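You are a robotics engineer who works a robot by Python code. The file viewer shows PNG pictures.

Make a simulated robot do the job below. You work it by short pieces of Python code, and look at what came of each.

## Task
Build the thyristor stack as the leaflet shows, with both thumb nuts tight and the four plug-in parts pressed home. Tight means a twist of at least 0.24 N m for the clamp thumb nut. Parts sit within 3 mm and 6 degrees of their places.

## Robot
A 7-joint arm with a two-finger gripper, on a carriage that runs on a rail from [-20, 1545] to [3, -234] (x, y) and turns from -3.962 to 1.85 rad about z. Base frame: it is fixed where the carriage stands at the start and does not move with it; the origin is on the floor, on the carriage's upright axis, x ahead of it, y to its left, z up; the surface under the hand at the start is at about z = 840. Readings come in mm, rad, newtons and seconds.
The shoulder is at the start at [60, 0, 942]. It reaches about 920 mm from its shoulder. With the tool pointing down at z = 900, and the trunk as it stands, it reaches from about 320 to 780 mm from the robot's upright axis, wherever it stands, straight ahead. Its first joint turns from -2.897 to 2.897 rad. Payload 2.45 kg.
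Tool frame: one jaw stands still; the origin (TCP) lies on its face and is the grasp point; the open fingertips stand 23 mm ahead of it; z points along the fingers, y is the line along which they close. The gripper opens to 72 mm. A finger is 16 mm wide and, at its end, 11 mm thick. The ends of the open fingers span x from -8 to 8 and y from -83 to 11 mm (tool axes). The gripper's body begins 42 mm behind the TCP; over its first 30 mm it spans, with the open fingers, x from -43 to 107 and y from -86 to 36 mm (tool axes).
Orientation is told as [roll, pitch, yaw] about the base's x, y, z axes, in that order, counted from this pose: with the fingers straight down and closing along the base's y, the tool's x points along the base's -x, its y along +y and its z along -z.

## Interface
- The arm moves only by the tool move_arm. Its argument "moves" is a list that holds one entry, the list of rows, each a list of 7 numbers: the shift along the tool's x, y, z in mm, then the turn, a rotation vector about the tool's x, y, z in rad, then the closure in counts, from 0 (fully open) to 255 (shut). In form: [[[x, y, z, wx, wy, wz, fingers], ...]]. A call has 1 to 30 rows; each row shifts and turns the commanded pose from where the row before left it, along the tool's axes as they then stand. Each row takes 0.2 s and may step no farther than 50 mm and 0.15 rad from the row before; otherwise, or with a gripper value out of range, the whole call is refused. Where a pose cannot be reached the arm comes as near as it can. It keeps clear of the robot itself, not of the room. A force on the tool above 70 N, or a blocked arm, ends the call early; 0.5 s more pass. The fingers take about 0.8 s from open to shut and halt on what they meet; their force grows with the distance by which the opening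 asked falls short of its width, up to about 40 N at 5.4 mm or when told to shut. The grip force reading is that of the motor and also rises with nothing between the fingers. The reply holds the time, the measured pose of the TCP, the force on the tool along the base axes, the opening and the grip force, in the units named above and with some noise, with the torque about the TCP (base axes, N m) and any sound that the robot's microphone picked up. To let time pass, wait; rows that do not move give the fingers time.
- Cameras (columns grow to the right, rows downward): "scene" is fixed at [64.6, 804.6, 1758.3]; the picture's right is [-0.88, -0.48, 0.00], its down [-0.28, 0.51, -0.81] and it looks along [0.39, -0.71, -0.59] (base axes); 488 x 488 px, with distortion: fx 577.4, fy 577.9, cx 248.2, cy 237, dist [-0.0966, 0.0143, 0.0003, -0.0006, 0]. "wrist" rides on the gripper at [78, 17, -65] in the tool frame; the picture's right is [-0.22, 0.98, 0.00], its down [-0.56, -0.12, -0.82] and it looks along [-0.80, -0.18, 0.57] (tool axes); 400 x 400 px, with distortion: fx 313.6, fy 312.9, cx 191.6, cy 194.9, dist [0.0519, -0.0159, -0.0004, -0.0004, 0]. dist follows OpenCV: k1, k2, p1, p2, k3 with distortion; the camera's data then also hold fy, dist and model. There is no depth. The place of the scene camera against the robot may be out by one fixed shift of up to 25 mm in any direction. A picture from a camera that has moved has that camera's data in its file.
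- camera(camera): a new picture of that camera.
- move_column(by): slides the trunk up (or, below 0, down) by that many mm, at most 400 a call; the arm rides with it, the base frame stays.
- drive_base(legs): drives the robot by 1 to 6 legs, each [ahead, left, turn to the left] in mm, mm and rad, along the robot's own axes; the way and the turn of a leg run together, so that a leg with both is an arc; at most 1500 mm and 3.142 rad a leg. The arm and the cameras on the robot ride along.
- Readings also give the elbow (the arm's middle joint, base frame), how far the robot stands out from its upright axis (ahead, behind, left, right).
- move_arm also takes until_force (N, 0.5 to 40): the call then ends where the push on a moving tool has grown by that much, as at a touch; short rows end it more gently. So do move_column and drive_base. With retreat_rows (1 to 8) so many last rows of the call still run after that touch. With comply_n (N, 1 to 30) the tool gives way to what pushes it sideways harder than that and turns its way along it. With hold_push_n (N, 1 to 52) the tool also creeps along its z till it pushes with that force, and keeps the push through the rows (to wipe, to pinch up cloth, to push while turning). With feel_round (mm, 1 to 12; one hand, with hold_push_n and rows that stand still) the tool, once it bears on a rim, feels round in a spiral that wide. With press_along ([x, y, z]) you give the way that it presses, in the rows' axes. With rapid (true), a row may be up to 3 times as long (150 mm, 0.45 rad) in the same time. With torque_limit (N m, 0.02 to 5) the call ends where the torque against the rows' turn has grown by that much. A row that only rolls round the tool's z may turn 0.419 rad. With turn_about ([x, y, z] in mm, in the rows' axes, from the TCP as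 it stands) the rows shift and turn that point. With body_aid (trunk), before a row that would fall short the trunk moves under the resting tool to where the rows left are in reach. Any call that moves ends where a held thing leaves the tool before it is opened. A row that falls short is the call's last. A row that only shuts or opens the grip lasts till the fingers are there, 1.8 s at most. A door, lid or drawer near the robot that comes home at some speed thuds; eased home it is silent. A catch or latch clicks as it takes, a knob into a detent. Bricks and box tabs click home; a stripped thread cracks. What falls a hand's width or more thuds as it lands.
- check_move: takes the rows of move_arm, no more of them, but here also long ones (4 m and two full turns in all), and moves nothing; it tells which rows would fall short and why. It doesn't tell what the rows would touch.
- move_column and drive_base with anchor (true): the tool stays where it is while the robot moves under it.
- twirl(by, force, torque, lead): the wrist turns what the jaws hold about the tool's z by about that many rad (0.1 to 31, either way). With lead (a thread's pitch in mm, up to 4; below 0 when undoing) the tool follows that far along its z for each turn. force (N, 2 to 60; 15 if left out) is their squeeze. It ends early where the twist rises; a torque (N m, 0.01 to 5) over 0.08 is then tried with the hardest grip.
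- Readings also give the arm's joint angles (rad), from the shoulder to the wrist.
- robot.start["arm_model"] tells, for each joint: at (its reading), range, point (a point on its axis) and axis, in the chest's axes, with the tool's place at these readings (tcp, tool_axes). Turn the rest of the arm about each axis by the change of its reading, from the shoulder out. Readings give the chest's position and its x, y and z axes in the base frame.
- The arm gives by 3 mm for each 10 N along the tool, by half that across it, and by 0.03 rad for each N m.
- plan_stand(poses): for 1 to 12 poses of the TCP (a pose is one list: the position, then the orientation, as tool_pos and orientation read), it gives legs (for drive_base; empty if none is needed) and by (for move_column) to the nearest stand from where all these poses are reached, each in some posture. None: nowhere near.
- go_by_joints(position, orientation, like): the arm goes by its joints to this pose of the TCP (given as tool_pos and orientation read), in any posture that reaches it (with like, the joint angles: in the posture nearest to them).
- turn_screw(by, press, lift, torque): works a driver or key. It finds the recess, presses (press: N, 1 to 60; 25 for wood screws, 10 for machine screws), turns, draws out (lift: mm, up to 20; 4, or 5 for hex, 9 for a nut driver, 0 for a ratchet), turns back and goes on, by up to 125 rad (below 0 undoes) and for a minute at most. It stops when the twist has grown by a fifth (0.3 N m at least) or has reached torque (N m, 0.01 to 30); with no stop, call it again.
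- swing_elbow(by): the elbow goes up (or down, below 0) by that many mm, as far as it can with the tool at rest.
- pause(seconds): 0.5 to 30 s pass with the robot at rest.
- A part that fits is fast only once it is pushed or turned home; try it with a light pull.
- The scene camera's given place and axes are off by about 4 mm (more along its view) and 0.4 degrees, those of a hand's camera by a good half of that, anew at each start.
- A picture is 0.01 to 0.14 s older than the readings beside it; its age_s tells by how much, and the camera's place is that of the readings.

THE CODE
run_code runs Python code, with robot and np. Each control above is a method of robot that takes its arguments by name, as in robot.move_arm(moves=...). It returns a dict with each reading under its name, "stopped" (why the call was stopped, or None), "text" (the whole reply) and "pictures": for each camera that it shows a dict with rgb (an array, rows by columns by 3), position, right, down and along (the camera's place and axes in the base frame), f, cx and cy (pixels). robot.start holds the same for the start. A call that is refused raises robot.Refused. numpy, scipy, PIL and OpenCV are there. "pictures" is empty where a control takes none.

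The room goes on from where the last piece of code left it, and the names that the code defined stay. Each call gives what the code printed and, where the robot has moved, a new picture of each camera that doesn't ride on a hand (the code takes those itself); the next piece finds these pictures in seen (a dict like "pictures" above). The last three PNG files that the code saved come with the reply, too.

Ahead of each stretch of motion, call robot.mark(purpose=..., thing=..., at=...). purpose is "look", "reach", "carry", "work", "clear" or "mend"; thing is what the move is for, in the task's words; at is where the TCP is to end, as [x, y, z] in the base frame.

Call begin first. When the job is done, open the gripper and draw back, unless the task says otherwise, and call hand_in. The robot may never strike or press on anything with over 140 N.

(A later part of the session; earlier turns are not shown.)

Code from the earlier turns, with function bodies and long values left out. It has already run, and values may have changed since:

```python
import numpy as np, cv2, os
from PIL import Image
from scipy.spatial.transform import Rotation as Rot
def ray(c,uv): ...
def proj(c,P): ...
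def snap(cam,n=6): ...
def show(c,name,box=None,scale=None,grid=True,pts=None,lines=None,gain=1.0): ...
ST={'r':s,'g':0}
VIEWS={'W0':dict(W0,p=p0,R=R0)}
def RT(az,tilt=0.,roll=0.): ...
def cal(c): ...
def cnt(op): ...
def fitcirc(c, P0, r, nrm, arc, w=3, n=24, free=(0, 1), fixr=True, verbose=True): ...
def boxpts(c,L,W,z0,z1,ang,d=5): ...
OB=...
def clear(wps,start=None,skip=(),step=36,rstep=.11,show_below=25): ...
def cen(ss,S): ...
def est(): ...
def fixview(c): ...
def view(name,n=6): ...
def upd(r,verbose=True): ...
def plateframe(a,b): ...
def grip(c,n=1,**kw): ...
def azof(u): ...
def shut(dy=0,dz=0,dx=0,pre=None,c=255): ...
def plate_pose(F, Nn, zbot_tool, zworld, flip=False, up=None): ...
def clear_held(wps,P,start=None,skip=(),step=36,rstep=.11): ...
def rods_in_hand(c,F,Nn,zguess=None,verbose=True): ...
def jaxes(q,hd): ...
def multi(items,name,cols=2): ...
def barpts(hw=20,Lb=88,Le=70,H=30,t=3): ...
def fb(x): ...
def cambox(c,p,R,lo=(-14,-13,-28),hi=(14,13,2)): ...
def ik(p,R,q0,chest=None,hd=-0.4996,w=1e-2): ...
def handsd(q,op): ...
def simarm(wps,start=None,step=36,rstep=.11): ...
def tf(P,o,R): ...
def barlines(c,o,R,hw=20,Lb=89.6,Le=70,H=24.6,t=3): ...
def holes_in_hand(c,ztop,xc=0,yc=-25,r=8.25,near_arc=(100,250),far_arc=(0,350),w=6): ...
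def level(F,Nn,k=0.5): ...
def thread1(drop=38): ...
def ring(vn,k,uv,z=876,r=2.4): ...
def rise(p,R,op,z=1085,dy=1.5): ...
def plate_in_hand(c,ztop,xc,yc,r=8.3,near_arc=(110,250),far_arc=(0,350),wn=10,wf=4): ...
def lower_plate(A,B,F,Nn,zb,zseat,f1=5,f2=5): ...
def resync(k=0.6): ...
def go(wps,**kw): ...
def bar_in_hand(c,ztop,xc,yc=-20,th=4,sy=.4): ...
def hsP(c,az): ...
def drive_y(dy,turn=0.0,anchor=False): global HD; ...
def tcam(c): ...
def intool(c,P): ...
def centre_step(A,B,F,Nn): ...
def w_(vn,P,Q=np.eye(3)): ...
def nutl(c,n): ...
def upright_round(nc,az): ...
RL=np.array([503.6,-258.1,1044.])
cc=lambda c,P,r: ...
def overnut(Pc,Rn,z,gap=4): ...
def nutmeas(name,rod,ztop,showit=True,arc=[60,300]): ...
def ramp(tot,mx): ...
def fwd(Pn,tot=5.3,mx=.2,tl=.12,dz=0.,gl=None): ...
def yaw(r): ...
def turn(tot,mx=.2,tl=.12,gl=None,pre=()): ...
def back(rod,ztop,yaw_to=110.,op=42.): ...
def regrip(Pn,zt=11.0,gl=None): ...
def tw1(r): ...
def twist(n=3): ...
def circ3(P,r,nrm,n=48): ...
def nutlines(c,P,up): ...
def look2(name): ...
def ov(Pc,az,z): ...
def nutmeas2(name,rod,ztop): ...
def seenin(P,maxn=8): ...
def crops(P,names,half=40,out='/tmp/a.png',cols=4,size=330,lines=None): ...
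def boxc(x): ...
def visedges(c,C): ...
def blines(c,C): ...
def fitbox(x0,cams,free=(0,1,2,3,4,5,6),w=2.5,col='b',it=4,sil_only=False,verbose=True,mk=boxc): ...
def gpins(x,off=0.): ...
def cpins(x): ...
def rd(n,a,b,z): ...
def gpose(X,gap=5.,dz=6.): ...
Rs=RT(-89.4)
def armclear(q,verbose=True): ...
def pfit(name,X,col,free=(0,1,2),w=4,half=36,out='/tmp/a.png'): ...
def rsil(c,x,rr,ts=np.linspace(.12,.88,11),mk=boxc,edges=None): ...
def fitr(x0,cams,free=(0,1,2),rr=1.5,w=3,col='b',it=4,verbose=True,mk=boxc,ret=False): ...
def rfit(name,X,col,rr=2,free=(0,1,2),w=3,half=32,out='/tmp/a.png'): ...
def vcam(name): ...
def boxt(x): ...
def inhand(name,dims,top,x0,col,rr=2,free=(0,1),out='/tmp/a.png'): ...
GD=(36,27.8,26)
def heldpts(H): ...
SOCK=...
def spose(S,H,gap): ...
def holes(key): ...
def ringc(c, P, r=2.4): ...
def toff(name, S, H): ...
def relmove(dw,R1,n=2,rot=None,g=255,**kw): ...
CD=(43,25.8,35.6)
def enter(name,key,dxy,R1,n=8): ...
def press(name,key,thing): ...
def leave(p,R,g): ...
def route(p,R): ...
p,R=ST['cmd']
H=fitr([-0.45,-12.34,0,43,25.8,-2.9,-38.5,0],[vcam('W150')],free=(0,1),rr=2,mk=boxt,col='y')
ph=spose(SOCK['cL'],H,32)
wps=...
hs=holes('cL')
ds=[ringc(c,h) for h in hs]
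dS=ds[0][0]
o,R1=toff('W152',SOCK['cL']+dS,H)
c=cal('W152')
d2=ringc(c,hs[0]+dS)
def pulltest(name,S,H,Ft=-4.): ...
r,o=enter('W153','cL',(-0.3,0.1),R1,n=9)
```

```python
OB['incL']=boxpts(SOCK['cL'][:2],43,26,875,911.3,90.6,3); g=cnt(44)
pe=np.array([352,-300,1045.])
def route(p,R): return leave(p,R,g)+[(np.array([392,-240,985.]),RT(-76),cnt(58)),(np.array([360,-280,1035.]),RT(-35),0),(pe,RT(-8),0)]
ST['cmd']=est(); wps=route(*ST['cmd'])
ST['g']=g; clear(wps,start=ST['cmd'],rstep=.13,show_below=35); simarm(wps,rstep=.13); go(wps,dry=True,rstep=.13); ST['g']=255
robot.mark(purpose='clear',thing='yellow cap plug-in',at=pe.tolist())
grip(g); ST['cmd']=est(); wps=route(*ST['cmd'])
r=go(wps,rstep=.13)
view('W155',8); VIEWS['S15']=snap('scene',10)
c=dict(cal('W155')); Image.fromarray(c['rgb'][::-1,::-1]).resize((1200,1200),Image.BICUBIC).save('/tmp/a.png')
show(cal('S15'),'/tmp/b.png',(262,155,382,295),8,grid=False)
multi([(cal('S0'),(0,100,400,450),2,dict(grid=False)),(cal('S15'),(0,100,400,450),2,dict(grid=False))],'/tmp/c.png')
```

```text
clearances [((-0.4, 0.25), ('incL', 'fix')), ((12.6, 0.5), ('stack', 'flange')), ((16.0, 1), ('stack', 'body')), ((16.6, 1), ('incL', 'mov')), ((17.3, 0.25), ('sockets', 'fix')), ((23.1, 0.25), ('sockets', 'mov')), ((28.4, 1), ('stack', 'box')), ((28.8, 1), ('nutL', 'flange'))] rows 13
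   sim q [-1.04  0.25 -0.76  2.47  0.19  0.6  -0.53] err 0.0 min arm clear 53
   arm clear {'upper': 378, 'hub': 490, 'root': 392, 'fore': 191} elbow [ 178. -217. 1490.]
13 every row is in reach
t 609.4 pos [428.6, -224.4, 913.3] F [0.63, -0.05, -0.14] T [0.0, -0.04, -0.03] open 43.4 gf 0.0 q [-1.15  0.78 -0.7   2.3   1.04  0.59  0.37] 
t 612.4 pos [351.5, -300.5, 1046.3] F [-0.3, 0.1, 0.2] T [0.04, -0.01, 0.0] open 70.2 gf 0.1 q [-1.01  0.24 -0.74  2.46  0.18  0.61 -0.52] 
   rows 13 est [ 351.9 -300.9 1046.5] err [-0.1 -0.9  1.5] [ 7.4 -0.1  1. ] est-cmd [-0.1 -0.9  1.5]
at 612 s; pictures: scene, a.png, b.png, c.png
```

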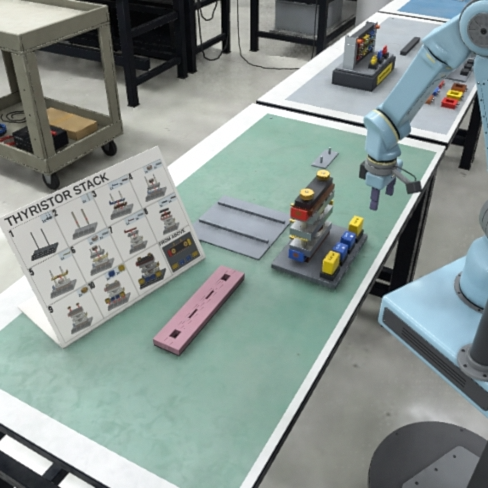

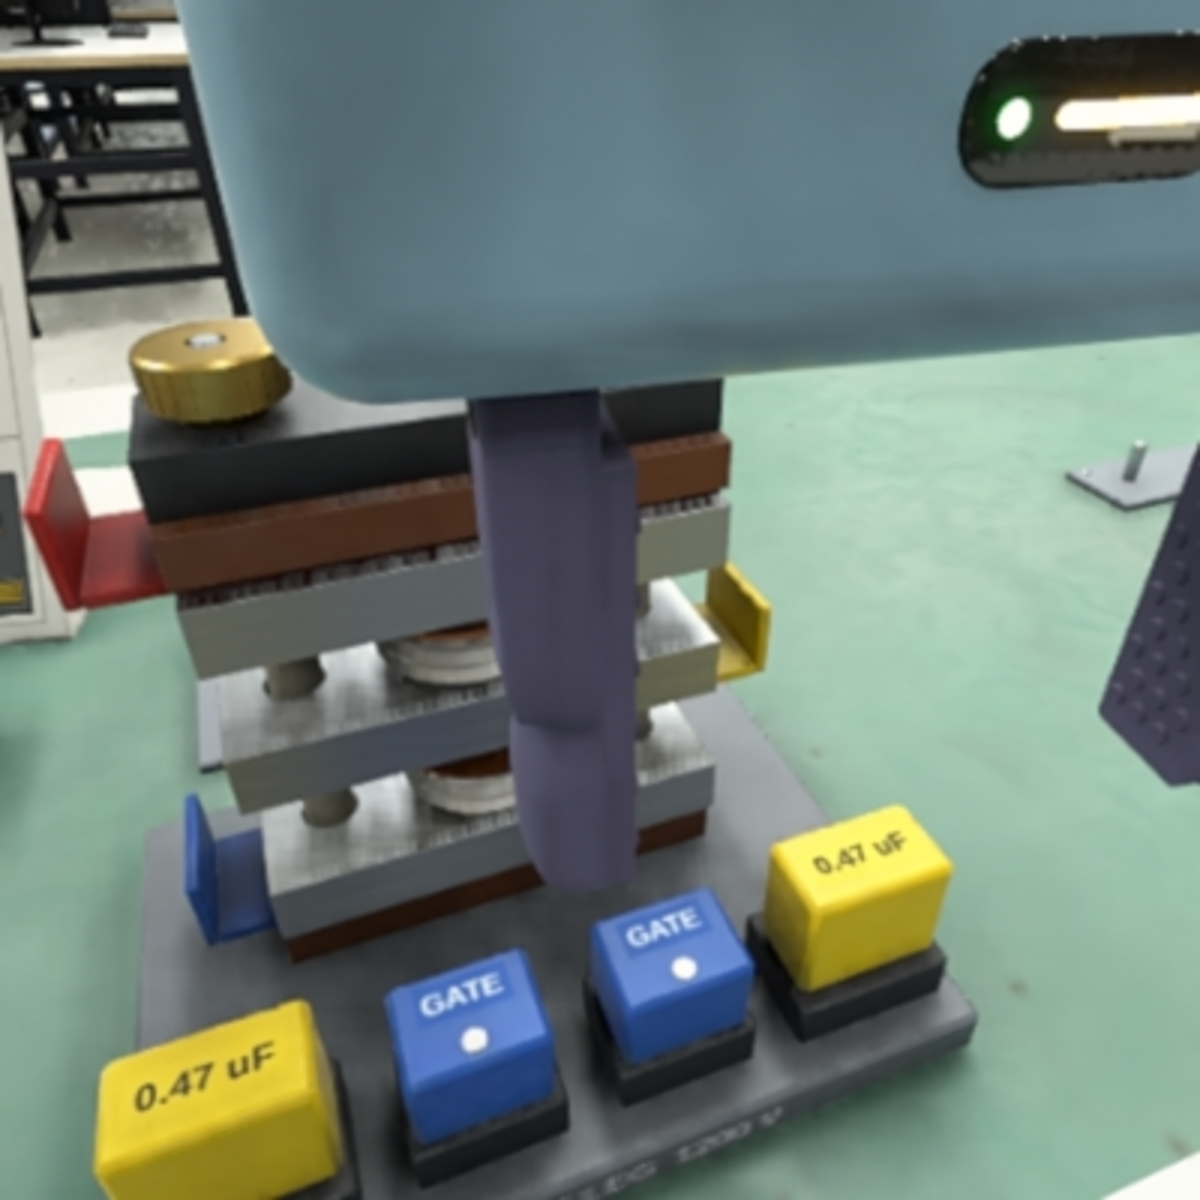

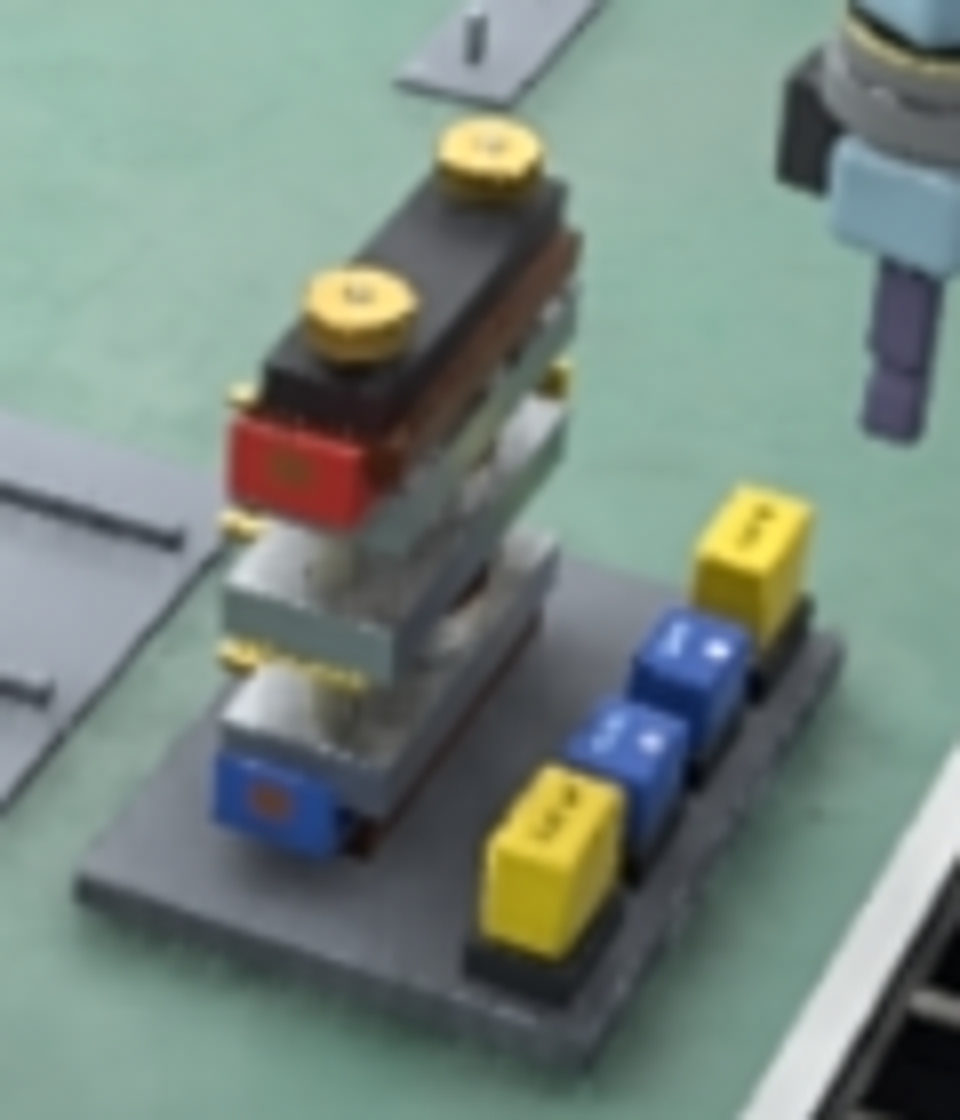

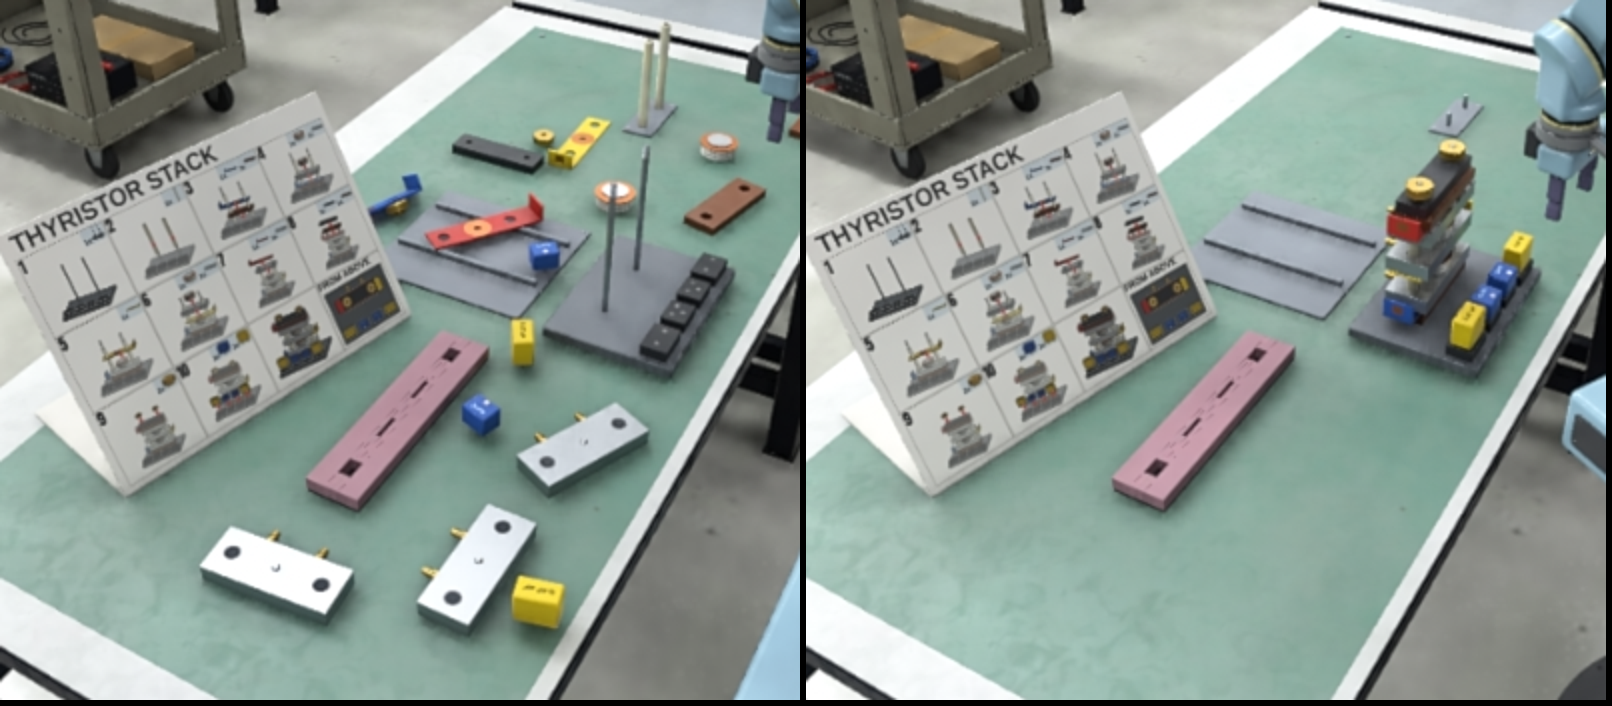

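```python
c=cal('W155'); L=[]
for k,D,col in [('cL',CD,'y'),('gL',GD,'b'),('gR',GD,'b'),('cR',CD,'y')]:
    S=SOCK[k]; X=[S[0],S[1],90.6,D[0],D[1],S[2]-.6+D[2],S[2]-.6]
    Y=fitr(X,[c,cal('S15')],free=(0,1,2,5),rr=2,col=col,w=2.5,verbose=False); print(k,'dx,dy,daz,dtop',(Y-X)[[0,1,2,5]].round(1)); L+=list(rsil(c,Y,2).values())
# front corners of the stacked plates, on their nominal front planes
def onx(c,uv,x): d=ray(c,uv)[0]; return c['position']+d*((x-c['position'][0])/d[0])
f=lambda X,Y:(399.5-X/3,399.5-Y/3)
for nm,a,b in [('sink1 top',(270,897),(713,765)),('sink2 top',(228,768),(718,645)),('sink3 top',(178,613),(728,507)),('brown top',(150,528),(730,437))]:
    x=476.3 if 'sink' in nm else 479.5
    A=onx(c,f(*a),x-.65); B=onx(c,f(*b),x+.65); print(nm,A.round(1),B.round(1),'mid y',round((A[1]+B[1])/2,1),'slope deg',round(np.degrees(np.arctan2(A[2]-B[2],A[1]-B[1])),2))
Pn,_=fitcirc(c,np.r_[RL[:2],1043.2],15,[0,0,1],[100,170,190,260],w=2,free=(1,2))
show(c,'/tmp/a.png',(60,0,400,300),4,lines=L+[proj(c,circ3(Pn,15,[0,0,1]))])
multi([(cal('W8'),(310,40,400,135),6,dict(grid=False)),(cal('W99'),(262,195,400,300),6,dict(grid=False))],'/tmp/b.png')
```

```text
cL dx,dy,daz,dtop [-0.7 -0.9 -0.1 -0.7]
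gL dx,dy,daz,dtop [-0.7 -0.   0.1 -0.5]
gR dx,dy,daz,dtop [-0.6 -0.7  0.  -1. ]
cR dx,dy,daz,dtop [-0.6 -0.1  1.3  0.3]
sink1 top [ 475.6 -238.8  894. ] [ 477.  -377.6  895.7] mid y -308.2 slope deg -0.68
sink2 top [ 475.6 -239.   944.2] [ 476.9 -376.9  945. ] mid y -307.9 slope deg -0.36
sink3 top [ 475.6 -239.6  992. ] [ 477.  -377.3  991.5] mid y -308.5 slope deg 0.23
brown top [ 478.8 -239.3 1012.3] [ 480.2 -378.3 1010.3] mid y -308.8 slope deg 0.83
   circle [ 503.6  -258.15 1042.82] r 15 res 0.21
at 612 s; pictures: a.png, b.png
```

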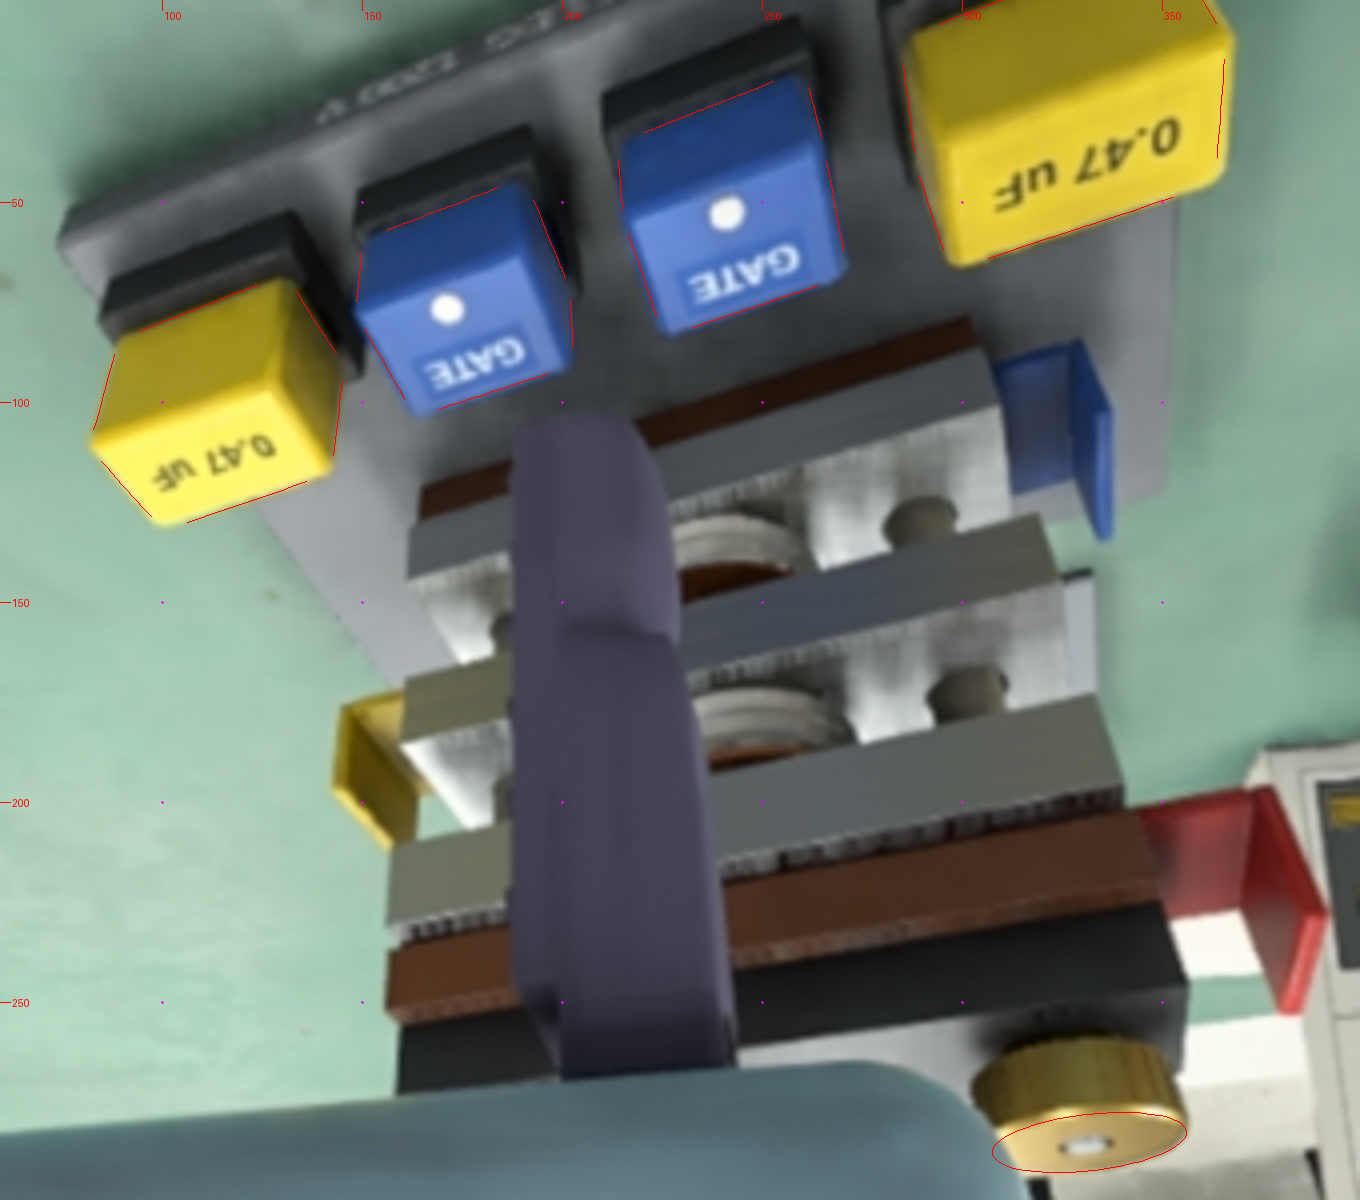

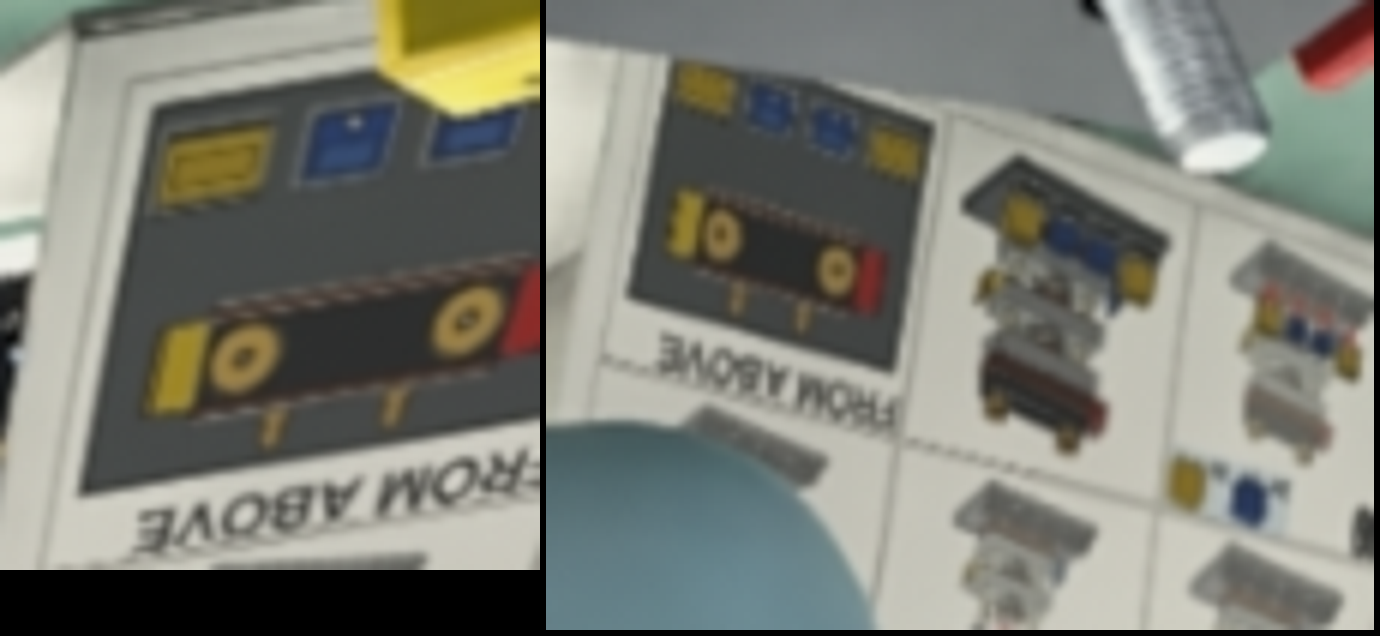

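Request:
hand_in()

```text
Handed in.
```

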